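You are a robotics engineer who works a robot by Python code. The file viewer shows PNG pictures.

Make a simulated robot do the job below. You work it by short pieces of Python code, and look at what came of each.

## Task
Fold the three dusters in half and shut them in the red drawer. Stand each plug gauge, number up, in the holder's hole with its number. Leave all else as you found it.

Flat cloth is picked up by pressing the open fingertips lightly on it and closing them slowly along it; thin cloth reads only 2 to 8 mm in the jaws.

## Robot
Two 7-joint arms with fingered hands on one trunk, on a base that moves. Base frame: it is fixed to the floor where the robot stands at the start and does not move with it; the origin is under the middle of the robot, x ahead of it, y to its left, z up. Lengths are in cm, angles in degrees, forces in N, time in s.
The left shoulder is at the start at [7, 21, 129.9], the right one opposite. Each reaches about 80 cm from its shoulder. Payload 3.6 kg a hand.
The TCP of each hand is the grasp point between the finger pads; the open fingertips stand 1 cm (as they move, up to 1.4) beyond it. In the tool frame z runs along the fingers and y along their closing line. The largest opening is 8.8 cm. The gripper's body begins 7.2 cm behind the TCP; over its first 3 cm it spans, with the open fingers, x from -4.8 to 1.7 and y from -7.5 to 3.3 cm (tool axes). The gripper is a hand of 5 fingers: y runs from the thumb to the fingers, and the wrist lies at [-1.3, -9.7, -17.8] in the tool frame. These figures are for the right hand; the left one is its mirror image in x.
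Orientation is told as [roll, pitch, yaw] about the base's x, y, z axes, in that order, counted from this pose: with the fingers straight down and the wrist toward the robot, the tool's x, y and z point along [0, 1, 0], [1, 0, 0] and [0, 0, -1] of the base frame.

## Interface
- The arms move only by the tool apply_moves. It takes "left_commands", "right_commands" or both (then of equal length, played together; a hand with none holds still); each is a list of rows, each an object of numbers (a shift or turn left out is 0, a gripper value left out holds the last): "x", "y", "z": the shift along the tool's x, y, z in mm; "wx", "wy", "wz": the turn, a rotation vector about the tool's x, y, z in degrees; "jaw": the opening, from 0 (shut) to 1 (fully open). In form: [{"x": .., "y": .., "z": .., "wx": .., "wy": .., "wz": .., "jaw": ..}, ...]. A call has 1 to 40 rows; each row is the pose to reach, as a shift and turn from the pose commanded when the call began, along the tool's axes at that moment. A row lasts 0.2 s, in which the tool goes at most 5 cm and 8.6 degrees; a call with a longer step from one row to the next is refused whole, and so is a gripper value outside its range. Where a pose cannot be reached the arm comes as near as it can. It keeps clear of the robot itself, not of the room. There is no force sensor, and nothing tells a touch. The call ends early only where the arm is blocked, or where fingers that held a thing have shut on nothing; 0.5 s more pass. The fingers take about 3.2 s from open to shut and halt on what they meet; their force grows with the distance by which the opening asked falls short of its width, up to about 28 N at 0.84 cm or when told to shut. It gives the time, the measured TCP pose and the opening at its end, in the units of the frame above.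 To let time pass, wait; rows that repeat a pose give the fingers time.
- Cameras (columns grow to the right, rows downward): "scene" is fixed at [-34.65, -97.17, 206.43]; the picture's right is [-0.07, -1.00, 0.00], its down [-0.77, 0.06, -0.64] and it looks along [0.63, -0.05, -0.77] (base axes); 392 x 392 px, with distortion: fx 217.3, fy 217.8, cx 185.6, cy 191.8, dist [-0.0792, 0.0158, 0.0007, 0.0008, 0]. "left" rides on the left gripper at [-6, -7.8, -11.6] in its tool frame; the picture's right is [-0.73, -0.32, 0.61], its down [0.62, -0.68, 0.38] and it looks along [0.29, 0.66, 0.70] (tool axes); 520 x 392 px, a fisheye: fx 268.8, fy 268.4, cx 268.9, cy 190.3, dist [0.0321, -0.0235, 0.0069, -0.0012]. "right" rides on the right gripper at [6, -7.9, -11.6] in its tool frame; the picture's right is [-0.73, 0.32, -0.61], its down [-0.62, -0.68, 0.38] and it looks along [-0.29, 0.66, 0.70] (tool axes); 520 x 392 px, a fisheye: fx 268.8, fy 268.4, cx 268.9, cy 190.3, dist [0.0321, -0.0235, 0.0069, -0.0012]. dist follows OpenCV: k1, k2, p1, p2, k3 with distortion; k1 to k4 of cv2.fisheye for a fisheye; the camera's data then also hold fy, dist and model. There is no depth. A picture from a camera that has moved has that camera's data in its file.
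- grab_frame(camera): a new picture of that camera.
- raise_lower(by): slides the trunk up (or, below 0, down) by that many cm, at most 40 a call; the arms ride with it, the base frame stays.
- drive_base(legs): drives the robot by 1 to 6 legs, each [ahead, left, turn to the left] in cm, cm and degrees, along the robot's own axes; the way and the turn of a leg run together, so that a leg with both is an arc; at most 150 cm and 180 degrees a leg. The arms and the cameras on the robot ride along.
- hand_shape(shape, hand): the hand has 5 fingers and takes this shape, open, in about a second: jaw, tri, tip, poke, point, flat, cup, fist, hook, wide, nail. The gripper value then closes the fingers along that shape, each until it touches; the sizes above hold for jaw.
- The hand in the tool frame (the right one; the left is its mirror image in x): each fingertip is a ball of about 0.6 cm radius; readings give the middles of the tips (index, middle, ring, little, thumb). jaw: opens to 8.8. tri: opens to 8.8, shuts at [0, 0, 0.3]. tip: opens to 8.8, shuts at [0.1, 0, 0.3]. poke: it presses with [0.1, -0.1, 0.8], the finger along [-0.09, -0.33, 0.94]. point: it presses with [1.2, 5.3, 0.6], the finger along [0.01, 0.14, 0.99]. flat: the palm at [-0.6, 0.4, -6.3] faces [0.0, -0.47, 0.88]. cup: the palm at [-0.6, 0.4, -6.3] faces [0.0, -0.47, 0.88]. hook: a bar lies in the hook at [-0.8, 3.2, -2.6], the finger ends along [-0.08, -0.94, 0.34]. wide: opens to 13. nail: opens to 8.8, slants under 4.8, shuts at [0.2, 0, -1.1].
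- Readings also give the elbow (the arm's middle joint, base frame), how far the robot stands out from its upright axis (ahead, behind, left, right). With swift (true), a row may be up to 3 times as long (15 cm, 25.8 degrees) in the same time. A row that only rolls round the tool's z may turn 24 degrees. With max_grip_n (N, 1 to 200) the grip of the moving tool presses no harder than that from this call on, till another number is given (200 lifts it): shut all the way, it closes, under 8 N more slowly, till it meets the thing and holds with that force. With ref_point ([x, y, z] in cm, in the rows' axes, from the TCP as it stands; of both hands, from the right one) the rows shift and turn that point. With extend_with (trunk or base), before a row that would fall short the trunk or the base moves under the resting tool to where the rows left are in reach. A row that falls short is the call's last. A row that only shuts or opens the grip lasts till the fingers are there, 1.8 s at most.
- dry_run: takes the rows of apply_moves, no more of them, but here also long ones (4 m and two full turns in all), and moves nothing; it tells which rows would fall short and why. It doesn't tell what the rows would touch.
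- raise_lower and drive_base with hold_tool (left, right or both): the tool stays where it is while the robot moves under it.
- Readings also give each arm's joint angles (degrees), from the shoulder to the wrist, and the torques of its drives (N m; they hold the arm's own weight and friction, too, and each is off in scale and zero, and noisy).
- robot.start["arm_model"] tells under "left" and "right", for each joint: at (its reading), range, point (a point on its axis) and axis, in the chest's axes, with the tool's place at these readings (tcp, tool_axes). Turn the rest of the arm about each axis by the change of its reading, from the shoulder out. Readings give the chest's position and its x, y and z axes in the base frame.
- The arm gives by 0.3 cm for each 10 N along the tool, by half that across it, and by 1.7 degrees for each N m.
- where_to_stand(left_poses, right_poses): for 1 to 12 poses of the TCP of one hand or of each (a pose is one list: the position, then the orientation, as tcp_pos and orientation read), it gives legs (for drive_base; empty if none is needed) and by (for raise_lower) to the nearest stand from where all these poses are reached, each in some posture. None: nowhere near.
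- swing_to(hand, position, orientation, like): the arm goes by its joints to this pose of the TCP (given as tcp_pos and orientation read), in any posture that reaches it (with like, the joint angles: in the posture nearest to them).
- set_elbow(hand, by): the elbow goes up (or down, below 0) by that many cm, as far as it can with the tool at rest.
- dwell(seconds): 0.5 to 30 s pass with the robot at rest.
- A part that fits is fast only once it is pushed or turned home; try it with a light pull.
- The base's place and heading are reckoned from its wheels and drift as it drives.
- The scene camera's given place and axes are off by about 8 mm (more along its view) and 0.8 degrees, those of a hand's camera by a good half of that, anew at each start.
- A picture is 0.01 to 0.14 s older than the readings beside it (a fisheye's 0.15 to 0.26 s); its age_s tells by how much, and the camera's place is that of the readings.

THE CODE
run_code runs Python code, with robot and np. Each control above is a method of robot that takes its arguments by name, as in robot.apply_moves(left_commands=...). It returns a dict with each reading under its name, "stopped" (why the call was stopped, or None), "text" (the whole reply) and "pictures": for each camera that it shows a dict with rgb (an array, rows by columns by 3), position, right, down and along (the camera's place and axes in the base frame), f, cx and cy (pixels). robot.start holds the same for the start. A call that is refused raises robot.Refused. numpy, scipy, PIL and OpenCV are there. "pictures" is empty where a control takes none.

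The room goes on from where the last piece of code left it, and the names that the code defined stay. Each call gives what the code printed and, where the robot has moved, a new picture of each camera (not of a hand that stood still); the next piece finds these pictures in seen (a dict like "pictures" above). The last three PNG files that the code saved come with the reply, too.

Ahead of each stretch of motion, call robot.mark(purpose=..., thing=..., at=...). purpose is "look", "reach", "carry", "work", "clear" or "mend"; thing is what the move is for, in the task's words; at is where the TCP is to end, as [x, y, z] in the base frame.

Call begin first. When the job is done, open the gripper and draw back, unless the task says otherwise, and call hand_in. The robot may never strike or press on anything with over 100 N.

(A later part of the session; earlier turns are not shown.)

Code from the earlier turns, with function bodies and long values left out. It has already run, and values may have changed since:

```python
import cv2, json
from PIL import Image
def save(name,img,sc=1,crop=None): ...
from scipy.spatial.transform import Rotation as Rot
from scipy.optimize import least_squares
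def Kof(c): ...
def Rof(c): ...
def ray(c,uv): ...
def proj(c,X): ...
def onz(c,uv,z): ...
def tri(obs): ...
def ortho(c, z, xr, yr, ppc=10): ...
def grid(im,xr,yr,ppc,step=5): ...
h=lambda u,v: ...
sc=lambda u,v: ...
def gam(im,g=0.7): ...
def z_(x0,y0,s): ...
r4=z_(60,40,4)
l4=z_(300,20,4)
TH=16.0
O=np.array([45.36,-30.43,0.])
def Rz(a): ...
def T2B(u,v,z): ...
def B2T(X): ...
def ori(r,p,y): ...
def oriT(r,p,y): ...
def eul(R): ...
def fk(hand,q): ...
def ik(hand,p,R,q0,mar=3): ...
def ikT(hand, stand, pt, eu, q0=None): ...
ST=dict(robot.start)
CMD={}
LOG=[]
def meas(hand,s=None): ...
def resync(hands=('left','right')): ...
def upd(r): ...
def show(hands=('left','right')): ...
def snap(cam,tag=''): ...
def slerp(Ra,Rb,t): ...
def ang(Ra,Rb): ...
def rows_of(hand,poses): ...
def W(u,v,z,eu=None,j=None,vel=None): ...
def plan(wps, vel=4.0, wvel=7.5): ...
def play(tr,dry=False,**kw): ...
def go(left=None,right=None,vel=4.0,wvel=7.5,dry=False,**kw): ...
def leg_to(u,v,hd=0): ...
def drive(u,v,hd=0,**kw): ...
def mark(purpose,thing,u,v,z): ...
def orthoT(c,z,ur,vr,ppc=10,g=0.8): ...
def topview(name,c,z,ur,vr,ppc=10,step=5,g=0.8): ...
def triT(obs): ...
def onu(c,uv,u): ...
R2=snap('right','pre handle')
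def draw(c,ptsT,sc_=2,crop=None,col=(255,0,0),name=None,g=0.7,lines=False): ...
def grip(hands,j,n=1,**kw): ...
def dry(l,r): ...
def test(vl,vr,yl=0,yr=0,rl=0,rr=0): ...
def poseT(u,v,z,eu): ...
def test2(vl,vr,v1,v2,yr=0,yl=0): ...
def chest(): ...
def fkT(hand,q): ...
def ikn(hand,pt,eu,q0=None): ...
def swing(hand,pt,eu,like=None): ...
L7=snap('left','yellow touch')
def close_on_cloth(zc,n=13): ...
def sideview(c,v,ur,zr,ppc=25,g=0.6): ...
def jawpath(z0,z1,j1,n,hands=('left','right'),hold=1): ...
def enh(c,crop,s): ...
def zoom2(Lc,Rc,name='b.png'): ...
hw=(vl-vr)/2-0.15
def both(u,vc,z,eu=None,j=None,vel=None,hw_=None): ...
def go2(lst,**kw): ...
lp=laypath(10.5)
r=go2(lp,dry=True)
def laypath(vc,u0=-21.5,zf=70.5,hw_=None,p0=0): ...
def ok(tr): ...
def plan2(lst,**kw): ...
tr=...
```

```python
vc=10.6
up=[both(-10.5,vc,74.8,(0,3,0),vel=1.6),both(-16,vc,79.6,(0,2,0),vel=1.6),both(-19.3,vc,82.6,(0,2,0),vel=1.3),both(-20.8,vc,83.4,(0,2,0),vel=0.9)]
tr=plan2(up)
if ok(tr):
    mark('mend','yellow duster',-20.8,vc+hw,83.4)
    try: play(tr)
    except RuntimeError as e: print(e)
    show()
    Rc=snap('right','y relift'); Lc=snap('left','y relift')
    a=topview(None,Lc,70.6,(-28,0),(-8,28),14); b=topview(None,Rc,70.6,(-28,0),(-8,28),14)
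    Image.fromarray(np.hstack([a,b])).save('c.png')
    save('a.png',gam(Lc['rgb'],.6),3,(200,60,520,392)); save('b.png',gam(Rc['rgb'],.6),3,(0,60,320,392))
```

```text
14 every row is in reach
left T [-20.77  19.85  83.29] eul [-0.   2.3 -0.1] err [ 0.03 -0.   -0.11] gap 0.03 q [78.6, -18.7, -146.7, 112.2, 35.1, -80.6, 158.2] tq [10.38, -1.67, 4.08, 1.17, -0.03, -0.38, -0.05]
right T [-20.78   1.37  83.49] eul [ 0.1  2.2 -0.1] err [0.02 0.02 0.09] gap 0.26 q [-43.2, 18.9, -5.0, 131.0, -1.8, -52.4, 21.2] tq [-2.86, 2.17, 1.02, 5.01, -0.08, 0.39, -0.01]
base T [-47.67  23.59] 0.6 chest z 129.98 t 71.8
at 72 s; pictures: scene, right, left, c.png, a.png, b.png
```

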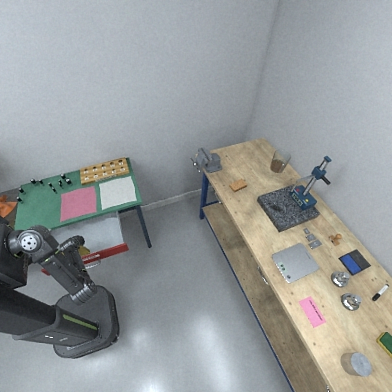

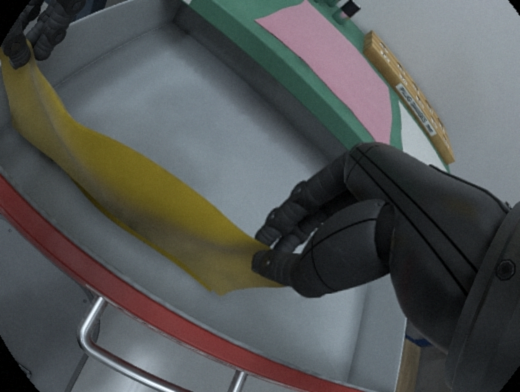

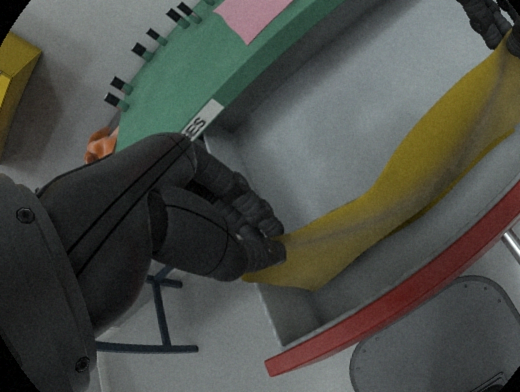

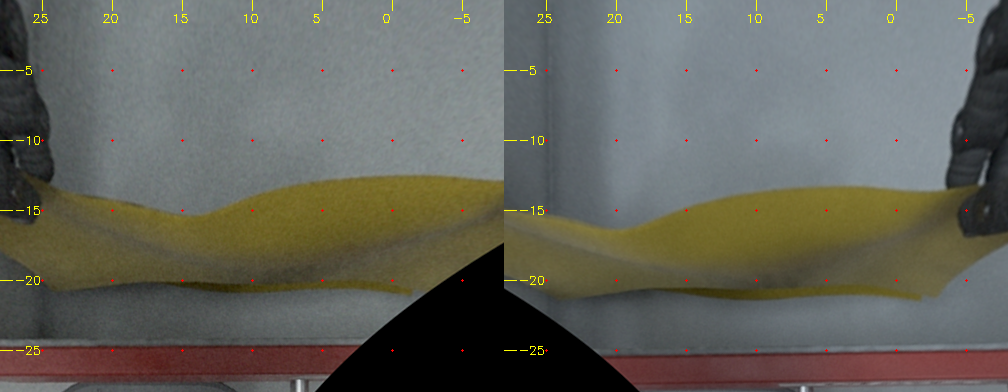

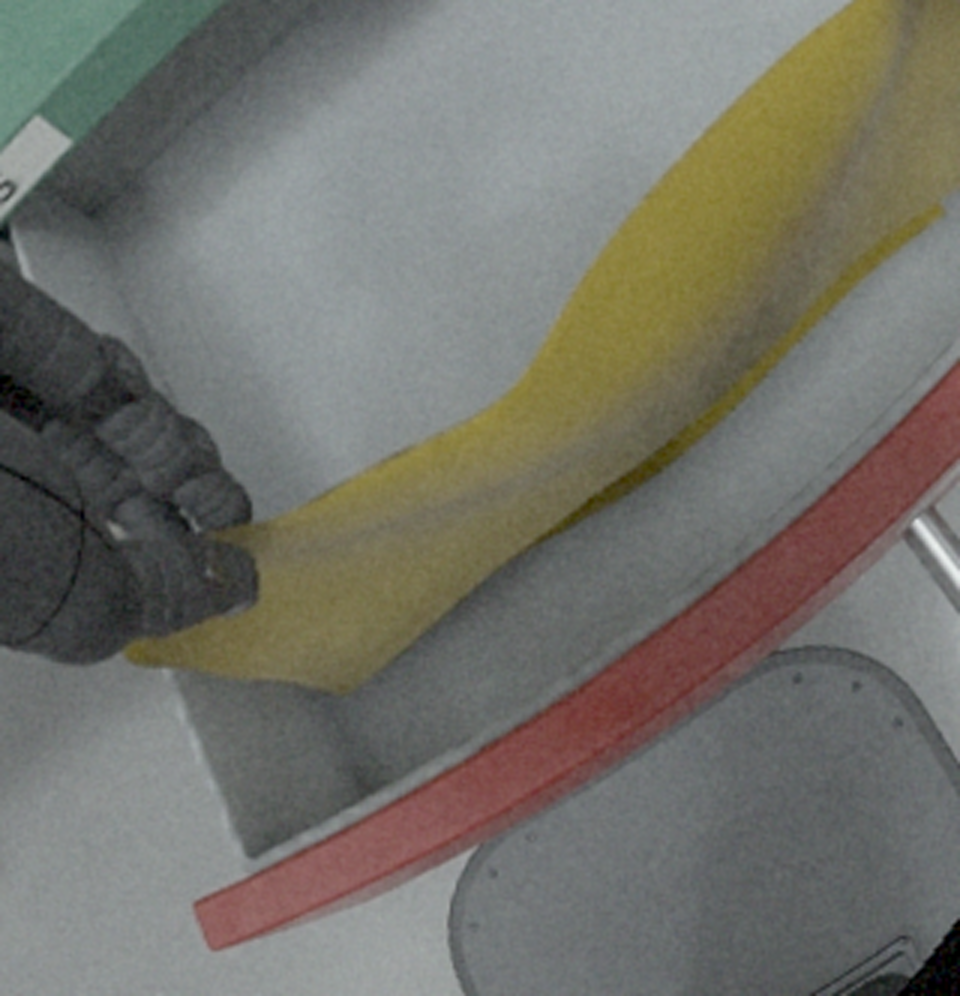

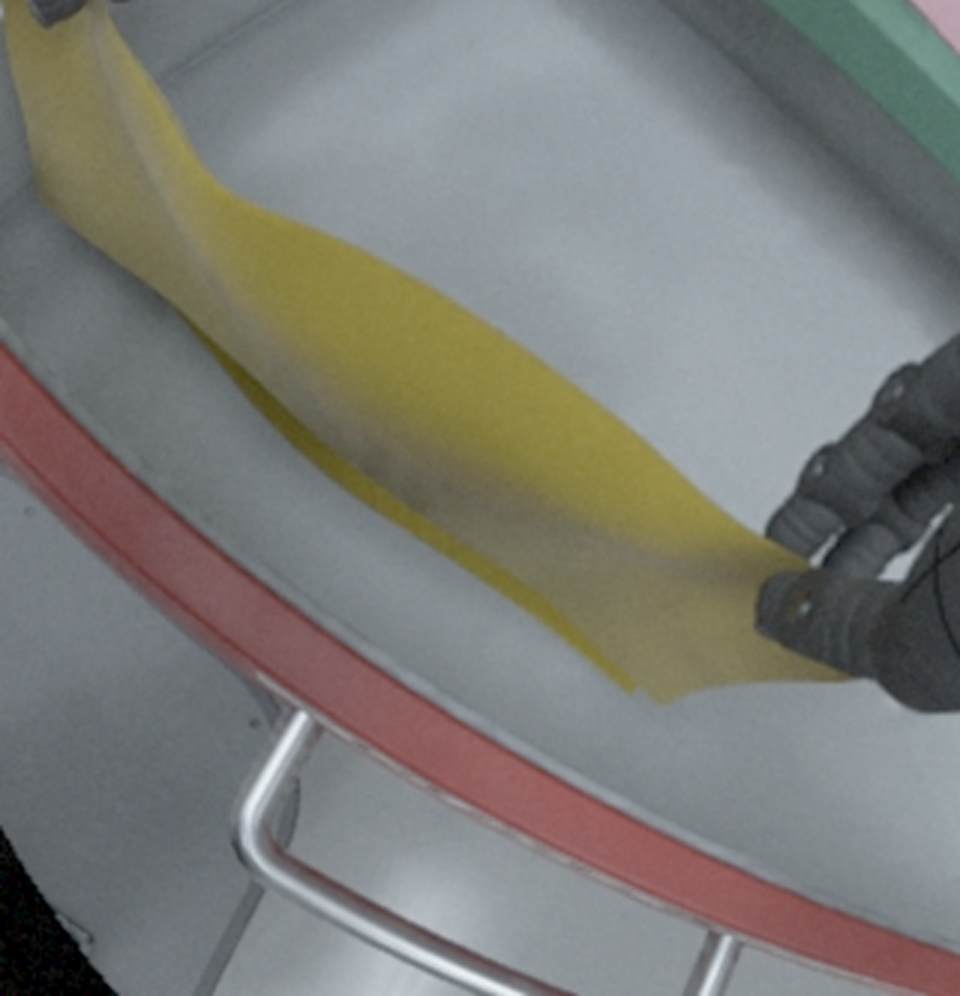

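```python
dn=[both(-20.7,vc,81.4,(0,2,0),vel=0.9),both(-18.1,vc,78.8,(0,2,0),vel=1.2),both(-14.4,vc,75.4,(0,3,0),vel=1.2),both(-11.7,vc,73.3,(0,4,0),vel=1.2),both(-10.6,vc,72.5,(0,4,0),vel=0.9)]
tr=plan2(dn)
if ok(tr):
    mark('carry','yellow duster',-10.6,vc+hw,72.5)
    try: play(tr)
    except RuntimeError as e: print(e)
    show()
    Rc=snap('right','y laid2'); Lc=snap('left','y laid2')
    a=topview(None,Lc,71,(-28,0),(-8,28),14); b=topview(None,Rc,71,(-28,0),(-8,28),14)
    Image.fromarray(np.hstack([a,b])).save('c.png')
```

```text
15 every row is in reach
left T [-10.6   19.95  72.41] eul [-0.1  3.9  0. ] err [-0.    0.1  -0.09] gap 0.03 q [56.5, -1.2, -133.2, 78.1, 19.3, -63.6, 126.7] tq [10.72, -2.13, 4.32, 0.83, -0.27, -0.31, -0.06]
right T [-10.61   1.41  72.63] eul [ 0.3  4.1 -0.1] err [-0.01  0.06  0.13] gap 0.26 q [-17.7, 15.8, -10.9, 96.6, 1.8, -44.3, 18.6] tq [2.35, 2.02, 1.36, 4.2, -0.15, 0.52, 0.02]
base T [-47.67  23.59] 0.5 chest z 129.97 t 76.0
at 76 s; pictures: scene, right, left, c.png
```

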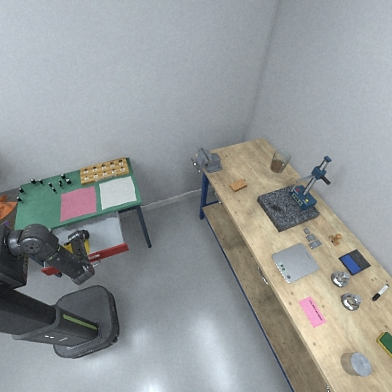

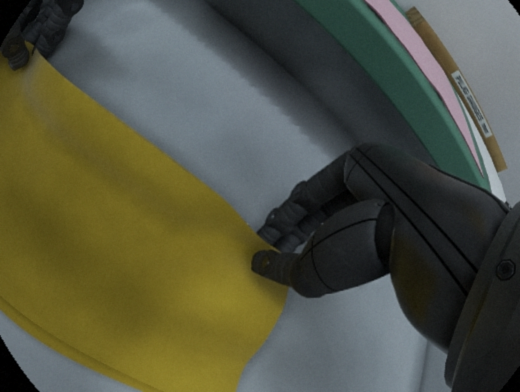

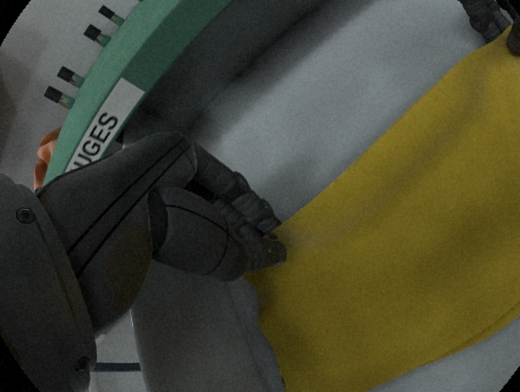

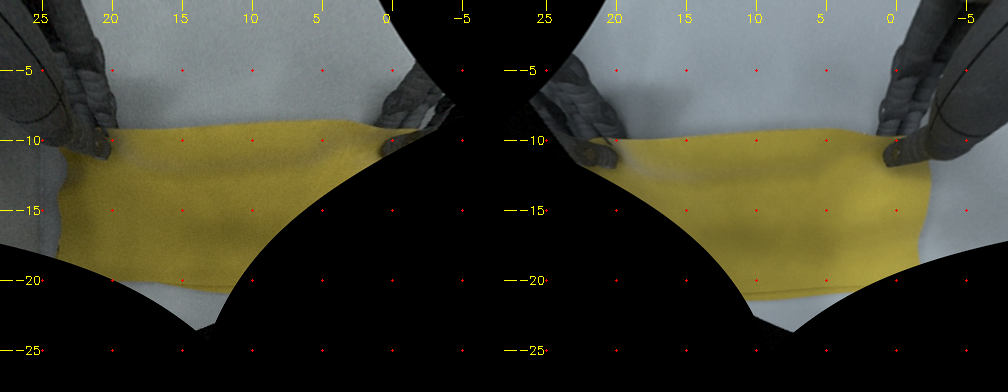

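```python
mark('clear','yellow duster',-9,vc+hw,89)
tr=plan2([both(-10.3,vc,72.8,j=0.25),both(-10.0,vc,76,(0,3,0),j=0.4,vel=1.6),both(-8,vc+3,84,(0,0,0),j=0.45,vel=3.5),both(-4,vc+8,89.5,(0,-2,0),j=0.45,vel=3.5)])
if ok(tr):
    play(tr); show()
    Rc=snap('right','y released'); Lc=snap('left','y released')
    a=topview(None,Lc,71,(-28,0),(-8,28),14); b=topview(None,Rc,71,(-28,0),(-8,28),14)
    Image.fromarray(np.hstack([a,b])).save('c.png')
```

```text
11 every row is in reach
left T [-4.06 28.   89.43] eul [ 0.  -2.1 -0.2] err [-0.06  0.15 -0.07] gap 3.84 q [73.0, 25.1, -118.2, 113.4, 19.3, -76.4, 111.8] tq [12.47, -0.61, 5.33, 1.53, -0.34, -0.2, -0.01]
right T [-3.95  9.36 89.51] eul [-0.  -1.8 -0.3] err [0.05 0.01 0.01] gap 3.94 q [-6.2, 11.8, -18.8, 120.4, -6.0, -74.6, 23.7] tq [4.81, 1.01, 1.23, 4.71, -0.09, 0.6, -0.02]
base T [-47.67  23.59] 0.6 chest z 129.96 t 80.0
at 80 s; pictures: scene, right, left, c.png
```

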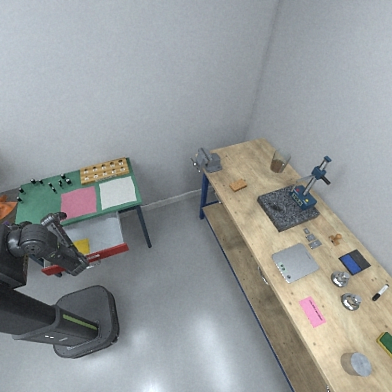

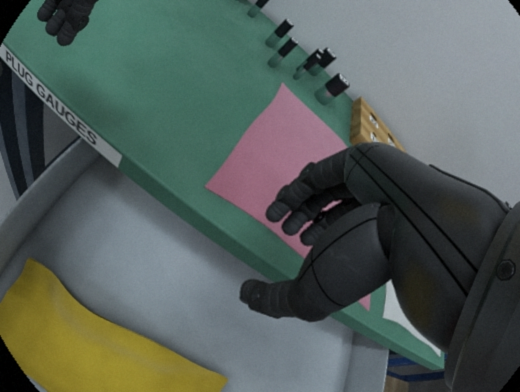

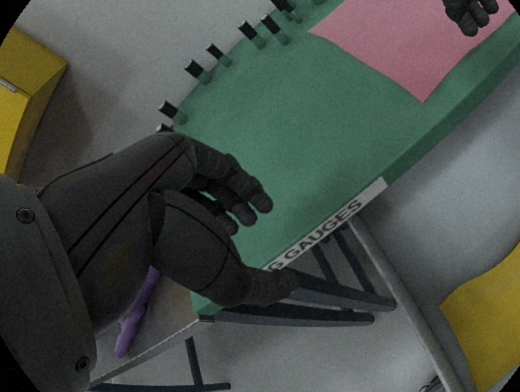

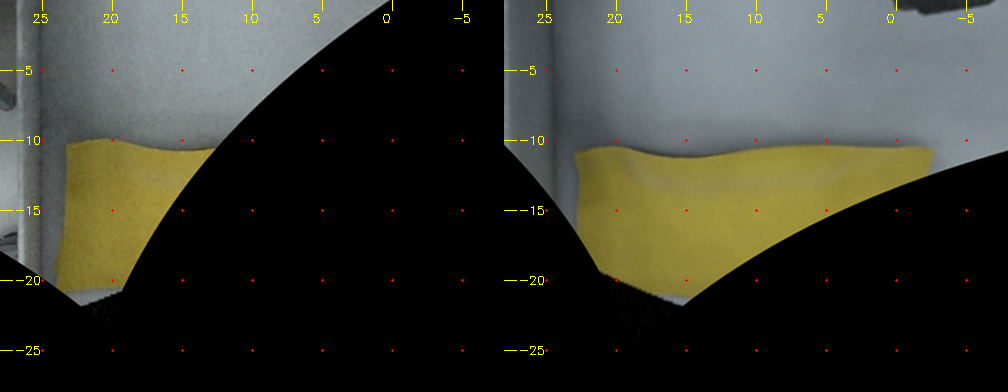

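```python
mark('reach','pink duster',-4,9,89.5)
drive(-48,4.7,0); show()
print(B2T(ST['left_elbow']),B2T(ST['right_elbow']))
Rc=snap('right','stand pink'); Lc=snap('left','stand pink')
a=topview(None,Lc,81.9,(-4,40),(-20,20),13); b=topview(None,Rc,81.9,(-4,40),(-20,20),13)
Image.fromarray(np.hstack([a,b])).save('c.png')
```

```text
left T [-4.43  7.56 89.44] eul [ 0.1 -2.1 -1.3] err [0. 0. 0.] gap 3.84 q [73.0, 25.1, -118.2, 113.4, 19.3, -76.5, 111.8] tq [12.58, -0.37, 5.33, 1.37, -0.33, -0.22, -0.02]
right T [ -4.68 -11.12  89.54] eul [ 0.1 -1.8 -1.3] err [0. 0. 0.] gap 3.94 q [-6.3, 11.8, -18.8, 120.5, -6.0, -74.6, 23.7] tq [4.24, 0.55, 0.94, 4.81, -0.12, 0.53, 0.0]
base T [-47.98   4.02] -0.3 chest z 129.96 t 82.0
[-13.07  35.19 120.2 ] [-41.4  -22.63  99.6 ]
at 82 s; pictures: scene, right, left, c.png
```

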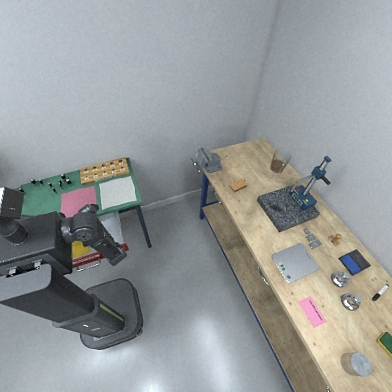

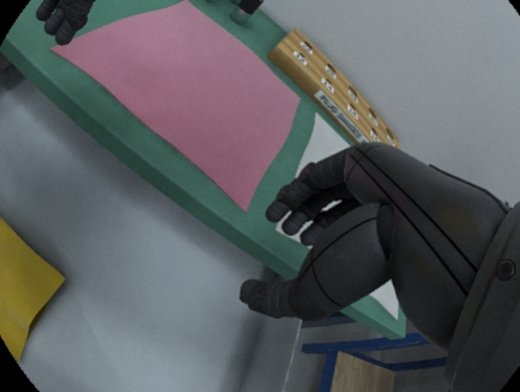

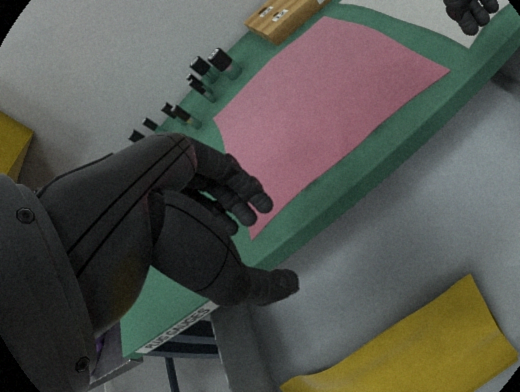

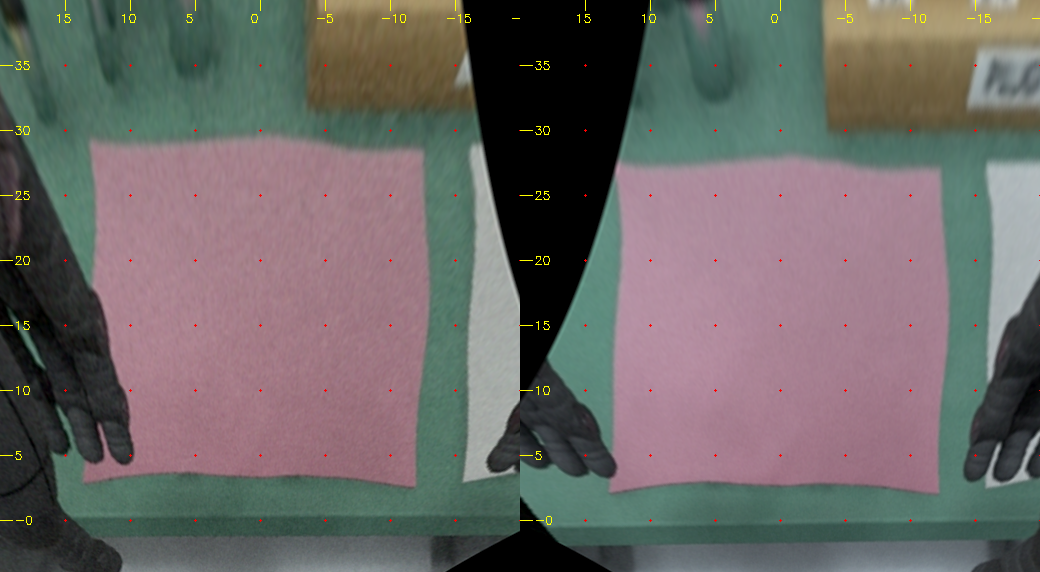

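```python
from scipy import ndimage as ndi
for c in LOG: print(c['i'],c['cam'],c['tag'],c['base'],end=' | ')
def patch(c,ctr,half,ppc,ax=((1,0,0),(0,1,0))):
    n=int(2*half*ppc)+1; t=(np.arange(n)-n//2)/ppc
    A,Bq=np.meshgrid(t,t,indexing='ij')
    X=np.array(ctr)+A[...,None]*np.array(ax[0])+Bq[...,None]*np.array(ax[1])
    uv=proj(c,X.reshape(-1,3)@Rz(TH).T+O).astype(np.float32).reshape(n,n,2)
    inside=(uv[...,0]>2)&(uv[...,0]<517)&(uv[...,1]>2)&(uv[...,1]<389)&(np.hypot(uv[...,0]-260,uv[...,1]-196)<292)
    return cv2.remap(c['rgb'].astype(np.float32),uv[...,0],uv[...,1],cv2.INTER_CUBIC),inside,t
def corner(c,ctr,su,sv,col):
    # cloth lies toward su,sv from the corner
    p=np.array(ctr,float)
    for it in range(3):
        im,ins,t=patch(c,p,3.5,10); n=len(t)
        m=n//2; a=m+su*20; b=m+sv*20
        if not(ins[m,m] and ins[a,b] and ins[m-su*8,b] and ins[a,m-sv*8]): return None
        sc_=im[...,0]-im[...,1]*(1.0 if col!='w' else 0.0)
        cin=im[a-2:a+3,b-2:b+3].reshape(-1,3).mean(0)
        good={'p':cin[0]>cin[1]*1.2 and cin[2]>cin[1],'y':cin[0]>cin[2]*2,'w':cin.min()>85 and cin[0]>0.8*cin[1]}[col]
        if not good: return None
        res=[]
        for axis,s1,s2 in ((0,su,sv),(1,sv,su)):
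            S=sc_ if axis==0 else sc_.T; I=im if axis==0 else im.transpose(1,0,2); pts=[]
            for k in (range(6,22) if it else range(15,24)):
                j=m+s2*k; w=(18 if it==0 else 7); idx=m+s1*np.arange(w,-w-1,-1); pr=S[idx,j]
                hi=pr[:3].mean(); lo=pr[-(4 if it else 14):].min() if col!='w' else np.median(pr[-3:])
                th=(hi+lo)/2; q=np.where(pr<th)[0]
                if len(q)==0 or q[0]==0: continue
                q=q[0]; f=q-1+(pr[q-1]-th)/(pr[q-1]-pr[q])
                o=I[idx[min(q+5,len(idx)-1)],j]
                if o[1]<o[0]*1.2: continue
                pts.append((t[j],s1*(w-f)/10))
            if len(pts)<(12 if it else 6): return None
            pts=np.array(pts); pf=np.polyfit(pts[:,0],pts[:,1],1) if it else np.array([0,np.median(pts[:,1])])
            if it and np.std(pts[:,1]-np.polyval(pf,pts[:,0]))>0.07: return None
            res.append(pf)
        (a1,b1),(a2,b2)=res   # du=a1*dv+b1 ; dv=a2*du+b2
        du=(a1*b2+b1)/(1-a1*a2); dv=a2*du+b2; p=p+[du,dv,0]
    return proj(c,T2B(*p))[0],p
ZC=81.95
CORN={'pNL':((2.5,13.2,ZC),1,-1,'p'),'pNR':((2.3,-12.3,ZC),1,1,'p'),'pFL':((28.3,12.4,ZC),-1,-1,'p'),'pFR':((27.6,-12.5,ZC),-1,1,'p'),
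'wNL':((2.7,-15.8,ZC),1,-1,'w'),'wFL':((28,-16.2,ZC),-1,-1,'w'),'wNR':((2.5,-41.5,ZC),1,1,'w'),'wFR':((28,-42,ZC),-1,1,'w'),
'yNL':((1.9,42.4,ZC),1,-1,'y'),'yNR':((2,16.6,ZC),1,1,'y'),'yFL':((27.6,41.7,ZC),-1,-1,'y'),'yFR':((27.6,16.1,ZC),-1,1,'y')}
OBS=[]
print()
for c in LOG:
    if c['cam']=='scene': continue
    for nm,(ctr,su,sv,col) in CORN.items():
        if col=='y' and c['i']>L7['i']: continue
        if B2T(c['position'])[2]<88: continue
        r=corner(c,ctr,su,sv,col)
        if r is not None: OBS.append((c['i'],nm,r[0])); print(c['i'],c['cam'][0],nm,r[1][:2],end='; ')
```

```text
0 left start [-0.03, -0.18, -0.2] | 1 right start [-0.03, -0.18, -0.2] | 2 left stand1 [-6.97, -20.89, 16.5] | 3 right stand1 [-6.97, -20.89, 16.5] | 4 right pre handle [-6.97, -20.89, 16.5] | 5 left pre handle [-6.97, -20.89, 16.5] | 6 left drawer 21 [-6.97, -20.89, 16.5] | 7 right drawer 21 [-6.97, -20.89, 16.5] | 8 scene  [-6.97, -20.89, 16.5] | 9 left drawer 29 [-6.95, -20.88, 16.6] | 10 right drawer 29 [-6.95, -20.88, 16.6] | 11 scene  [-6.95, -20.88, 16.6] | 12 right over drawer [-6.97, -20.89, 16.6] | 13 left yellow hover [-6.97, -20.89, 16.6] | 14 right yellow hover [-6.97, -20.89, 16.6] | 15 left yellow hover [-6.97, -20.89, 16.6] | 16 right yellow touch [-6.97, -20.89, 16.6] | 17 left yellow touch [-6.97, -20.89, 16.6] | 18 right yellow pinch [-6.98, -20.89, 16.6] | 19 left yellow pinch [-6.98, -20.89, 16.6] | 20 right yellow lifted [-6.97, -20.89, 16.6] | 21 left yellow lifted [-6.97, -20.89, 16.6] | 22 right  [-6.97, -20.89, 16.6] | 23 left  [-6.97, -20.89, 16.6] | 24 right  [-6.97, -20.89, 16.6] | 25 left  [-6.97, -20.89, 16.6] | 26 right  [-6.97, -20.89, 16.5] | 27 left  [-6.97, -20.89, 16.5] | 28 right  [-6.97, -20.89, 16.5] | 29 left  [-6.97, -20.89, 16.5] | 30 right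  [-6.97, -20.89, 16.6] | 31 left  [-6.97, -20.89, 16.6] | 32 right  [-6.97, -20.89, 16.5] | 33 left  [-6.97, -20.89, 16.5] | 34 right y hang [-6.97, -20.89, 16.6] | 35 left y hang [-6.97, -20.89, 16.6] | 36 scene  [-6.97, -20.89, 16.6] | 37 right y over drawer [-6.97, -20.89, 16.5] | 38 left y over drawer [-6.97, -20.89, 16.5] | 39 right y laid [-6.97, -20.89, 16.6] | 40 left y laid [-6.97, -20.89, 16.6] | 41 right y relift [-6.97, -20.89, 16.6] | 42 left y relift [-6.97, -20.89, 16.6] | 43 right y laid2 [-6.97, -20.89, 16.5] | 44 left y laid2 [-6.97, -20.89, 16.5] | 45 right y released [-6.97, -20.89, 16.6] | 46 left y released [-6.97, -20.89, 16.6] | 47 right stand pink [-1.87, -39.79, 15.7] | 48 left stand pink [-1.87, -39.79, 15.7] | 
0 l pNL [ 2.37 13.22]; 0 l pFL [28.58 12.43]; 0 l yNL [ 2.39 42.34]; 0 l yNR [ 1.91 16.83]; 0 l yFR [27.73 16.1 ]; 1 r pNR [  1.56 -12.11]; 1 r wFL [ 26.63 -15.61]; 2 l pNL [ 2.67 13.35]; 2 l pFL [28.93 12.79]; 2 l yNL [ 2.53 42.64]; 2 l yNR [ 2.26 16.97]; 3 r pNR [  1.89 -12.12]; 3 r wNL [  2.53 -15.68]; 3 r wFL [ 26.91 -15.62]; 5 l pNL [ 2.62 13.58]; 5 l pFL [28.93 13.04]; 5 l yNL [ 2.4  42.76]; 5 l yNR [ 2.19 17.17]; 6 l pNL [ 2.71 13.58]; 6 l pFL [28.9  12.99]; 6 l yNR [ 2.29 17.21]; 9 l pNL [ 2.66 13.58]; 9 l pFL [28.99 13.04]; 9 l yNR [ 2.2  17.18]; 12 r pNL [ 0.76 13.07]; 12 r wNL [  1.11 -14.39]; 13 l pFL [27.99 12.73]; 13 l yFL [27.69 41.97]; 13 l yFR [27.39 16.41]; 14 r yFL [26.99 41.39]; 15 l yFL [27.72 42.04]; 15 l yFR [27.41 16.4 ]; 34 r pFR [ 27.15 -12.33]; 34 r wFL [ 27.55 -15.67]; 34 r wFR [ 27.61 -40.94]; 35 l pFL [27.9  12.81]; 37 r pNL [ 1.82 13.16]; 37 r wFL [ 26.86 -15.23]; 38 l pNL [ 2.87 13.49]; 41 r pNL [ 1.85 13.14]; 41 r wFL [ 26.78 -15.42]; 42 l pNL [ 2.97 13.41]; 45 r pNL [ 1.98 12.98]; 45 r pFL [27.22 12.81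]; 45 r wNL [  2.45 -15.82]; 46 l pNL [ 2.5  13.41]; 46 l pFL [28.73 12.78]; 47 r pNR [  1.92 -12.19]; 47 r pFR [ 26.98 -12.28]; 47 r wFL [ 27.41 -15.75]; 47 r wNR [  2.28 -40.97]; 48 l pNR [  2.42 -11.95]; 48 l pFL [29.   13.17]; 48 l pFR [ 28.43 -12.49];
at 82 s; pictures: none, as the robot has not moved
```

```python
def tipsW(c): 
    p,R=c['tcp']; return c['tips']@R.T+p
def tipview(c,crop=(200,150,360,370),s=4,cc=None):
    cc=cc or c; x0,y0,x1,y1=crop
    im=cv2.resize(gam(c['rgb'],.5)[y0:y1,x0:x1],None,fx=s,fy=s,interpolation=cv2.INTER_CUBIC)
    for X in tipsW(c):
        d=X-cc['position']; d/=np.linalg.norm(d); a=np.cross(d,[0,0.3,1]); a/=np.linalg.norm(a); b=np.cross(d,a)
        ring=[X+0.6*(np.cos(t)*a+np.sin(t)*b) for t in np.linspace(0,6.28,24)]
        uv=(proj(cc,ring)-[x0,y0]+.5)*s-.5
        for q in uv: cv2.circle(im,(int(round(q[0])),int(round(q[1]))),1,(255,0,0),-1)
    return im
Image.fromarray(np.hstack([tipview(LOG[1]),tipview(LOG[12])])).save('a.png')
Image.fromarray(np.hstack([tipview(LOG[0],(180,150,340,370)),tipview(LOG[17],(180,150,340,370))])).save('b.png')
```

```text
at 82 s; pictures: a.png, b.png
```

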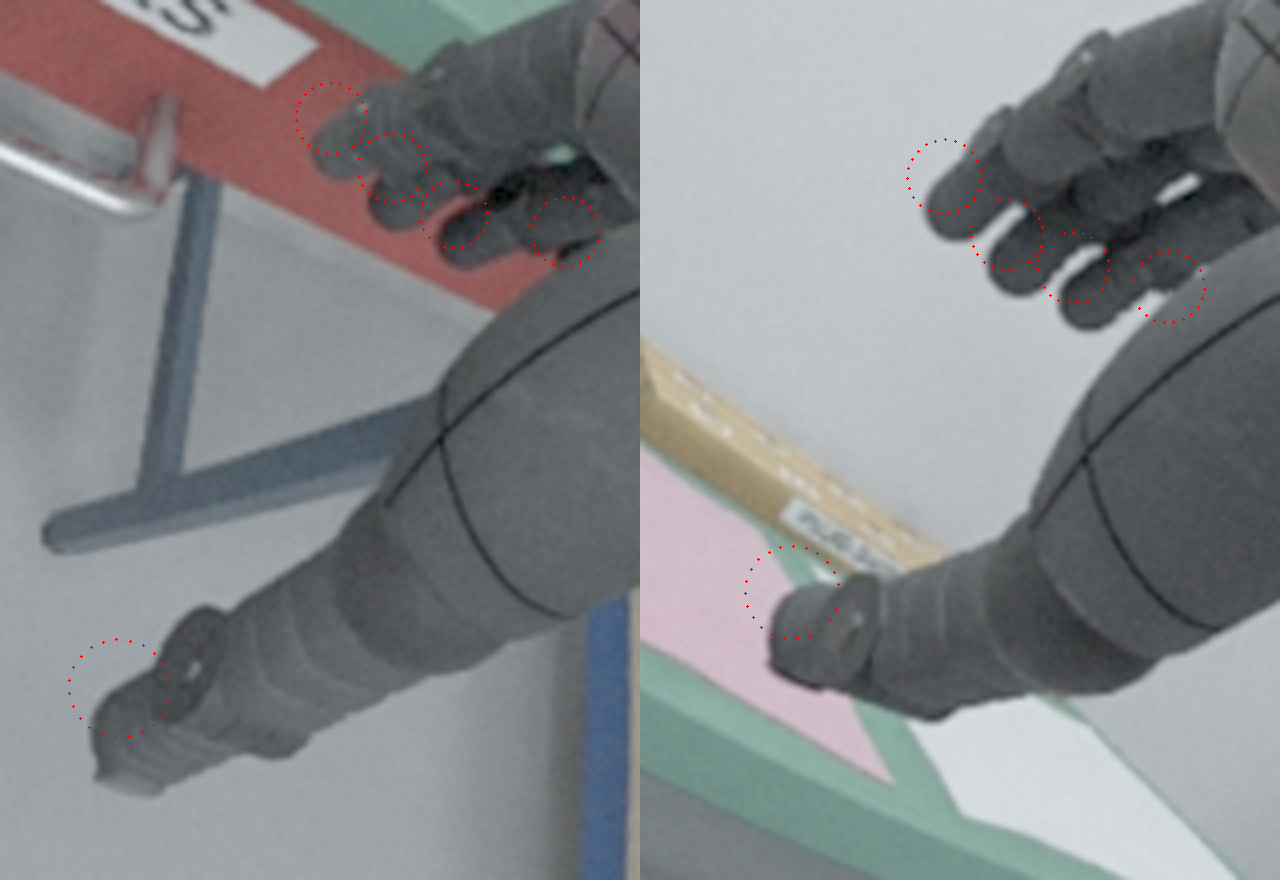

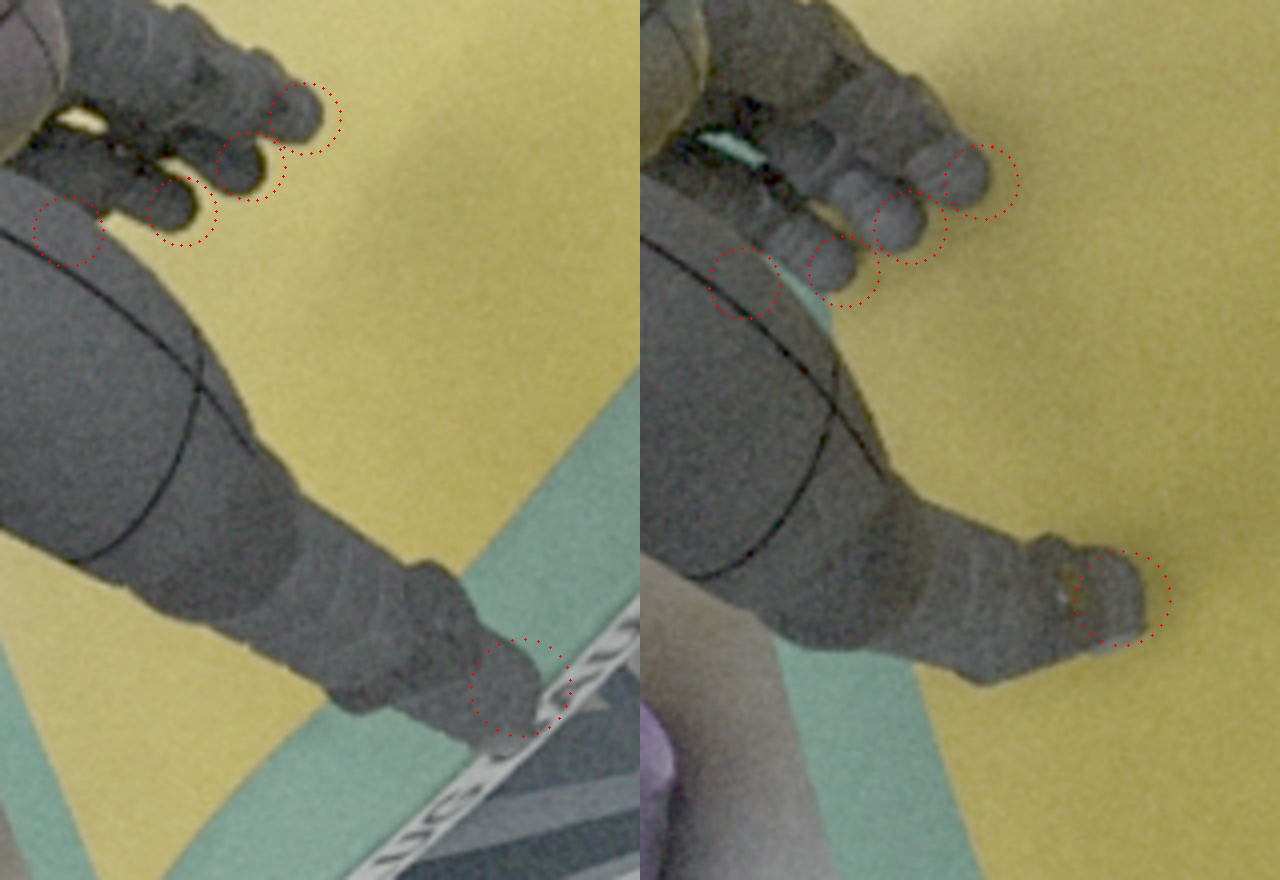

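```python
ra=z_(200,150,4); la=z_(180,150,4)
TIPOBS=[(1,0,ra(341,150)),(1,1,ra(397,201)),(1,2,ra(464,241)),(12,0,ra(313,210)),(12,1,ra(378,265)),(12,2,ra(448,301)),(12,4,ra(172,640)),(1,4,ra(135,728)),
(0,0,la(294,113)),(0,1,la(237,167)),(0,2,la(170,203)),(17,0,la(319,175)),(17,1,la(255,221)),(17,2,la(188,263)),(17,4,la(460,595)),(0,4,la(497,697))]
MAN=[]
l=z_(240,0,4); r_=z_(60,0,4)
for nm,a,b in [('lTL',(593,599),(233,107)),('lBL',(620,652),(208,178)),('lTR',(1020,217),(700,497)),('lBR',(1025,280),(651,551))]:
    MAN+=[(2,nm,l(*a)),(3,nm,r_(*b))]
MAN+=[(4,'lTL',h(385,236)),(4,'lBL',h(338,290)),(1,'lTL',r4(299,158)),(1,'lBL',r4(272,232)),(1,'lTR',r4(880,484)),(1,'lBR',r4(823,528)),(0,'lBL',l4(683,505)),
 (4,'dBR',h(761,722)),(3,'dBR',r_(975,964)),(2,'dBL',l(207,1063)),(0,'dBL',l4(303,1108)),
 (4,'gB',h(212,21)),(2,'gB',l(214,889)),(2,'gT',l(165,866)),(0,'gT',l4(391,840)),(0,'gB',l4(413,864)),(37,'gT',h(310,85)),(37,'gB',h(297,108)),(38,'gT',h(517,288)),(38,'gB',h(538,302)),(6,'gT',h(560,434)),(6,'gB',h(583,448)),(1,'gB',h(75,41))]
PT0={k:np.array(v[0],float) for k,v in CORN.items()}
PT0.update(lTL=[1.1,8.8,77.3],lBL=[1.1,8.8,74.7],lTR=[1.1,-8.6,77.3],lBR=[1.1,-8.6,74.7],dBR=[1.1,-26,69.7],dBL=[1.1,26.5,69.7],gT=[0,20.5,81.3],gB=[0,20.5,79])
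CAL={'left':np.zeros(6),'right':np.zeros(6)}
def fixcam(c,cal=None,extra=None):
    cal=CAL[c['cam']] if cal is None else cal
    raw=c.get('raw') or (c['position'],Rof(c)); p,R=raw
    p2=p+R@cal[3:]; R2=R@Rot.from_rotvec(np.radians(cal[:3])).as_matrix()
    if extra is not None:
        Re,te=extra; p2=Re@p2+te; R2=Re@R2
    d=dict(c); d.update(raw=raw,position=p2,right=R2[:,0],down=R2[:,1],along=R2[:,2]); return d
def standid(c): return (round(c['base'][0]/2),round(c['base'][1]/2))
def BA(obs,tipobs,pt0,refstand,zprior={},verbose=True,sig=0.6):
    frames=sorted({o[0] for o in obs}); names=sorted({o[1] for o in obs})
    stands=sorted({standid(LOG[i]) for i in frames}-{refstand})
    nF,nS=len(frames),len(stands)
    x0=np.r_[CAL['left'],CAL['right'],np.zeros(3),np.zeros(3*nS),np.zeros(6*nF),np.concatenate([pt0[n] for n in names])]
    byf={i:[(names.index(o[1]),np.array(o[2])) for o in obs if o[0]==i] for i in frames}
    def unpack(x):
        k=15; S=x[k:k+3*nS].reshape(-1,3); k+=3*nS; F=x[k:k+6*nF].reshape(-1,6); k+=6*nF
        return {'left':x[:6],'right':x[6:12]},x[12:15],S,F,x[k:].reshape(-1,3)
    def f(x,detail=False):
        cal,toff,S,F,Pn=unpack(x); res=[]; det=[]
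        Pb=Pn@Rz(TH).T+O
        for n_,i in enumerate(frames):
            c=LOG[i]; sid=standid(c); ex=None
            if sid in stands:
                s_=S[stands.index(sid)]; b=np.array([c['base'][0],c['base'][1],0]); Re=Rz(s_[2]); ex=(Re,b-Re@b+[s_[0],s_[1],0])
            cc=fixcam(c,cal[c['cam']]+F[n_],ex)
            e=proj(cc,Pb[[a for a,_ in byf[i]]])-np.array([b for _,b in byf[i]]); res.append(e.ravel()/sig); det.append((i,[(names[a],ee.round(1)) for (a,_),ee in zip(byf[i],e) if np.hypot(*ee)>1.2]))
        for i,k,uv in tipobs:
            c=LOG[i]; p,R=c['tcp']; o=toff*[-1 if c['cam']=='left' else 1,1,1] if k<4 else np.zeros(3)
            e=proj(fixcam(c,cal[c['cam']]),p+R@(c['tips'][k]+o))[0]-uv; res.append(e/(1.3 if k<4 else 3)); det.append(('tip',i,k,e.round(1)))
        res+= [x[:3]/.5,x[3:6]/.45,x[6:9]/.5,x[9:12]/.45,toff/.1,(S/[1,1,1]).ravel(),(F/[.1,.1,.1,.06,.06,.06]).ravel()]
        res.append(np.array([(Pn[names.index(n)][2]-z)/s_ for n,(z,s_) in zprior.items() if n in names]))
        res.append((Pn-np.array([pt0[n] for n in names])).ravel()/5)
        if detail: return det
        return np.concatenate(res)
    o=least_squares(f,x0,loss='soft_l1',f_scale=2.0)
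    cal,toff,S,F,Pn=unpack(o.x)
    if verbose:
        sd=np.sqrt(np.diag(np.linalg.inv(o.jac.T@o.jac)))
        print('cal',cal,'sd',sd[:12],'toff',toff,'stands',stands,S,'cost',o.cost,len(o.fun)-len(o.x))
        print([d for d in f(o.x,True) if d[0]=='tip' or d[1]])
    return cal,dict(zip(names,Pn)),dict(zip(stands,S))
cal,PT,SS=BA(OBS+MAN,TIPOBS,PT0,standid(LOG[2]),{k:(81.95,0.12) for k in CORN})
for k,v in PT.items(): print(k,v)
```

```text
cal {'left': array([-0.34, -0.14, -0.45,  0.3 , -0.01,  0.27]), 'right': array([ 0.38,  0.22,  0.08, -0.28, -0.38,  0.19])} sd [0.2  0.17 0.12 0.08 0.09 0.09 0.16 0.15 0.11 0.07 0.07 0.07] toff [ 0.01 -0.01  0.05] stands [(-1, -20), (0, 0)] [[-0.07  0.09  0.02]
 [-0.12 -0.12  0.42]] cost 24.08759061661612 214
[('tip', 1, 0, array([ 0.1, -0.4])), ('tip', 1, 1, array([ 1.4, -0.9])), ('tip', 1, 2, array([0. , 0.8])), ('tip', 12, 0, array([ 0.6, -0.3])), ('tip', 12, 1, array([0.1, 0.2])), ('tip', 12, 2, array([-0.9, -0.6])), ('tip', 12, 4, array([-0.5, -1.7])), ('tip', 1, 4, array([0.9, 0.9])), ('tip', 0, 0, array([-0.6, -0.1])), ('tip', 0, 1, array([-0.1, -1.6])), ('tip', 0, 2, array([-0.6,  0.7])), ('tip', 17, 0, array([2. , 0.5])), ('tip', 17, 1, array([0.1, 0.3])), ('tip', 17, 2, array([0.1, 0.8])), ('tip', 17, 4, array([-0.3,  1.7])), ('tip', 0, 4, array([-0.1, -0.9]))]
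dBL [ 0.5  26.79 70.55]
dBR [  1.62 -26.06  69.96]
gB [-0.16 20.49 79.54]
gT [-0.09 20.56 81.38]
lBL [ 0.79  9.01 75.09]
lBR [ 1.12 -8.13 75.07]
lTL [ 0.81  9.01 77.73]
lTR [ 1.17 -8.09 77.63]
pFL [27.8  13.22 82.06]
pFR [ 27.69 -11.8   81.99]
pNL [ 2.37 13.51 81.95]
pNR [  2.33 -11.64  81.94]
wFL [ 28.14 -15.24  81.94]
wFR [ 28.25 -40.54  81.95]
wNL [  2.89 -15.18  81.96]
wNR [  2.73 -40.36  81.95]
yFL [27.35 41.89 81.93]
yFR [27.27 16.72 81.94]
yNL [ 1.87 42.04 81.95]
yNR [ 1.87 17.02 81.98]
at 82 s; pictures: none, as the robot has not moved
```

```python
CAL.update(cal)
_snap=snap
def snap(cam,tag=''):
    c=_snap(cam,tag)
    return c if cam=='scene' else fixcam(c)
hw=9.3; vc=0.8; um=15.1
reach=[both(8,vc,88.5,(0,0,0),j=0.55),both(um,vc,85,vel=3),both(um,vc,83.5,vel=1.3),both(um,vc,82.85,vel=0.5)]
rest=[both(um,vc,91,(0,-3,0)),both(11,vc,97,(0,-8,0)),both(0,vc,97,(0,-8,0)),both(-12,0,92,(0,-3,0)),both(-19.5,0,85.5,(0,0,0)),both(-7,0,73,(0,3,0))]
ok(plan2(reach+rest))
```

```text
27 every row is in reach
at 82 s; pictures: scene
```

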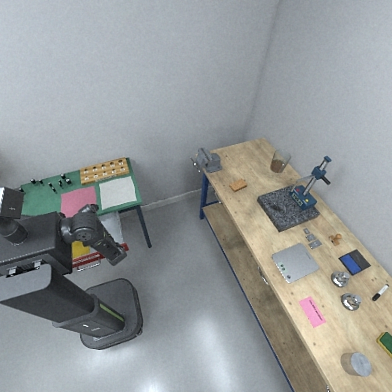

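```python
mark('reach','pink duster',um,vc+hw,82.85)
play(plan2(reach)); show()
Ra=snap('right','p touch'); La=snap('left','p touch')
a=topview(None,La,81.95,(-2,36),(-20,20),13); b=topview(None,Ra,81.95,(-2,36),(-20,20),13)
Image.fromarray(np.hstack([a,b])).save('c.png')
ez=[meas(k)[0][2]-CMD[k][0][2] for k in ('left','right')]
if min(ez)>0.08 and max(ez)<0.45:
    mark('work','pink duster',um,vc+hw,83)
    jawpath(82.85,82.85,1.1/8.8,2,hold=0)
    show(); print(ST['left_fingertips'],ST['right_fingertips'])
    Rb=snap('right'); Lb=snap('left'); zoom2(Lb,Rb)
```

```text
left T [15.16 10.23 83.06] eul [-0.2  0.   0.1] err [0.06 0.13 0.21] gap 4.77 q [69.2, 11.0, -115.6, 55.3, 41.0, -38.8, 84.0] tq [13.99, -0.89, 3.57, -0.69, 0.05, 0.0, -0.06]
right T [15.16 -8.39 83.03] eul [-0.2 -0.4  0.1] err [0.06 0.11 0.18] gap 4.74 q [34.6, 8.9, -36.6, 59.1, 7.1, -51.6, 32.2] tq [11.53, -0.55, 1.94, 3.17, -0.08, 0.29, -0.02]
base T [-47.99   4.02] -0.3 chest z 129.93 t 84.6
STOPPED: stopped in row 1 (left hand): the held thing left the tool; the commanded pose is now the measured one
clock: 86.8
left_tcp_pos: [57.1, -16.39, 83.06]
left_orientation: [-0.1, 0.0, 16.1]
left_finger_gap: 3.2
left_shape: jaw
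left_fingertips: [[-0.64, 2.32, 0.3], [0.95, 1.89, 0.31], [2.3, 2.11, 0.0], [3.54, 2.28, -0.94], [0.0, -2.31, 0.16]]
left_joint angles: [69.3, 11.2, -115.5, 55.6, 40.9, -39.0, 84.1]
left_joint torques: [15.43, -0.74, 4.16, -0.96, -0.09, 0.03, -0.05]
left_elbow: [26.0, -7.0, 117.9]
right_tcp_pos: [62.32, -34.25, 82.99]
right_orientation: [-0.2, -0.3, 16.1]
right_finger_gap: 1.18
right_shape: jaw
right_fingertips: [[0.49, 0.8, 0.21], [-0.83, 1.04, 0.25], [-2.32, 0.62, 0.0], [-3.61, 0.73, -1.08], [0.14, -0.93, 0.11]]
right_joint angles: [34.8, 8.8, -36.6, 58.9, 7.2, -51.6, 32.1]
right_joint torques: [11.31, -0.15, 2.02, 3.61, -0.13, 0.05, 0.0]
right_elbow: [30.4, -56.0, 106.1]
left joints allow a turn about the tool's z of: [20.0, -40.0]
right joints allow a turn about the tool's z of: [60.0, -60.0]
trunk travel left (down, up): [-83.5, 10.5]
robot x, y, heading: [-1.88, -39.79, 15.7]
stands out: [68.0, 27.0, 32.0, 32.0]
chest position: [-1.1, -39.79, 129.92]
chest axes: [[0.9637, 0.2671, -0.0026], [-0.2671, 0.9637, -0.0001], [0.0025, 0.0007, 1.0]]
stopped in row 1 (left hand): the held thing left the tool; the commanded pose is now the measured one
Traceback (most recent call last):
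  File "code48", line 9, in <module>
    jawpath(82.85,82.85,1.1/8.8,2,hold=0)
    ~~~~~~~^^^^^^^^^^^^^^^^^^^^^^^^^^^^^^
  File "code28", line 8, in jawpath
    return play(tr)
  File "code7", line 79, in play
    print(r['text']); resync(list(tr)); raise RuntimeError('stopped')
                                        ^^^^^^^^^^^^^^^^^^^^^^^^^^^^^
RuntimeError: stopped
at 87 s; pictures: scene, right, left, c.png
```

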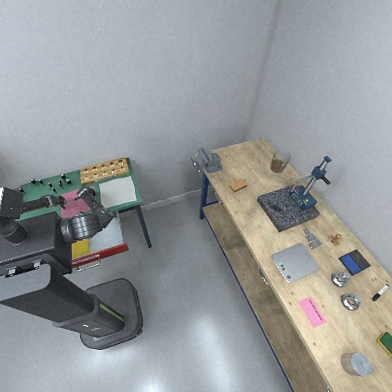

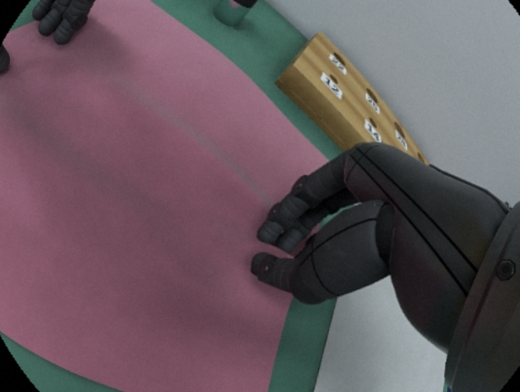

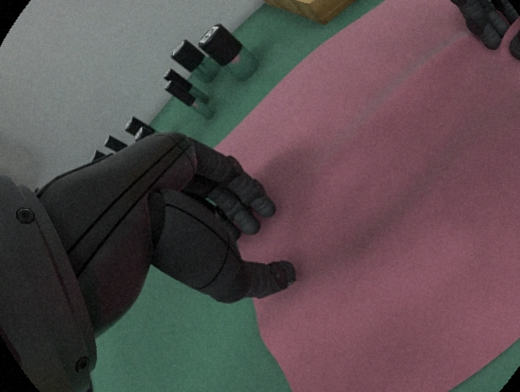

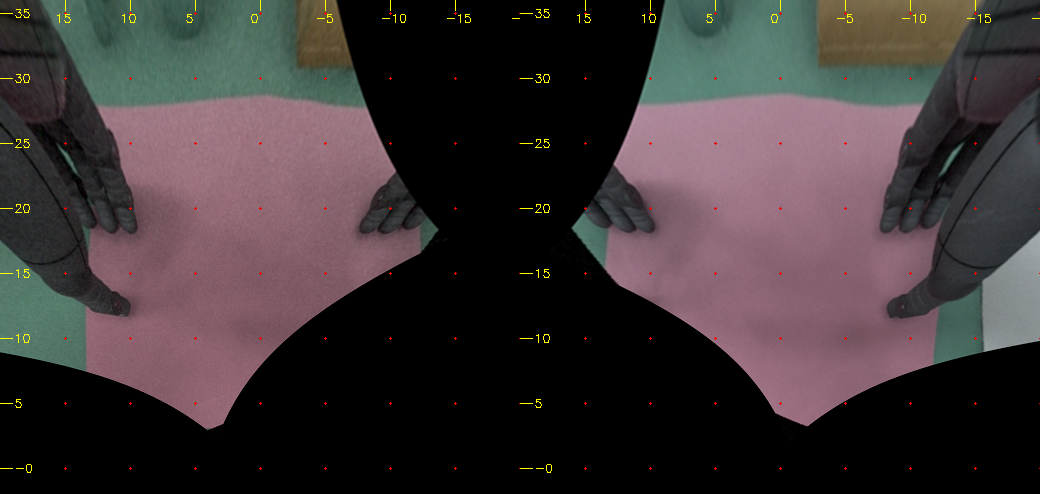

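```python
Rb=snap('right'); Lb=snap('left'); zoom2(Lb,Rb)
a=topview(None,Lb,81.95,(-2,36),(-20,20),13); b=topview(None,Rb,81.95,(-2,36),(-20,20),13)
Image.fromarray(np.hstack([a,b])).save('c.png')
save('a.png',gam(Lb['rgb'],.6),8,(420,0,520,100))
```

```text
at 87 s; pictures: b.png, c.png, a.png
```

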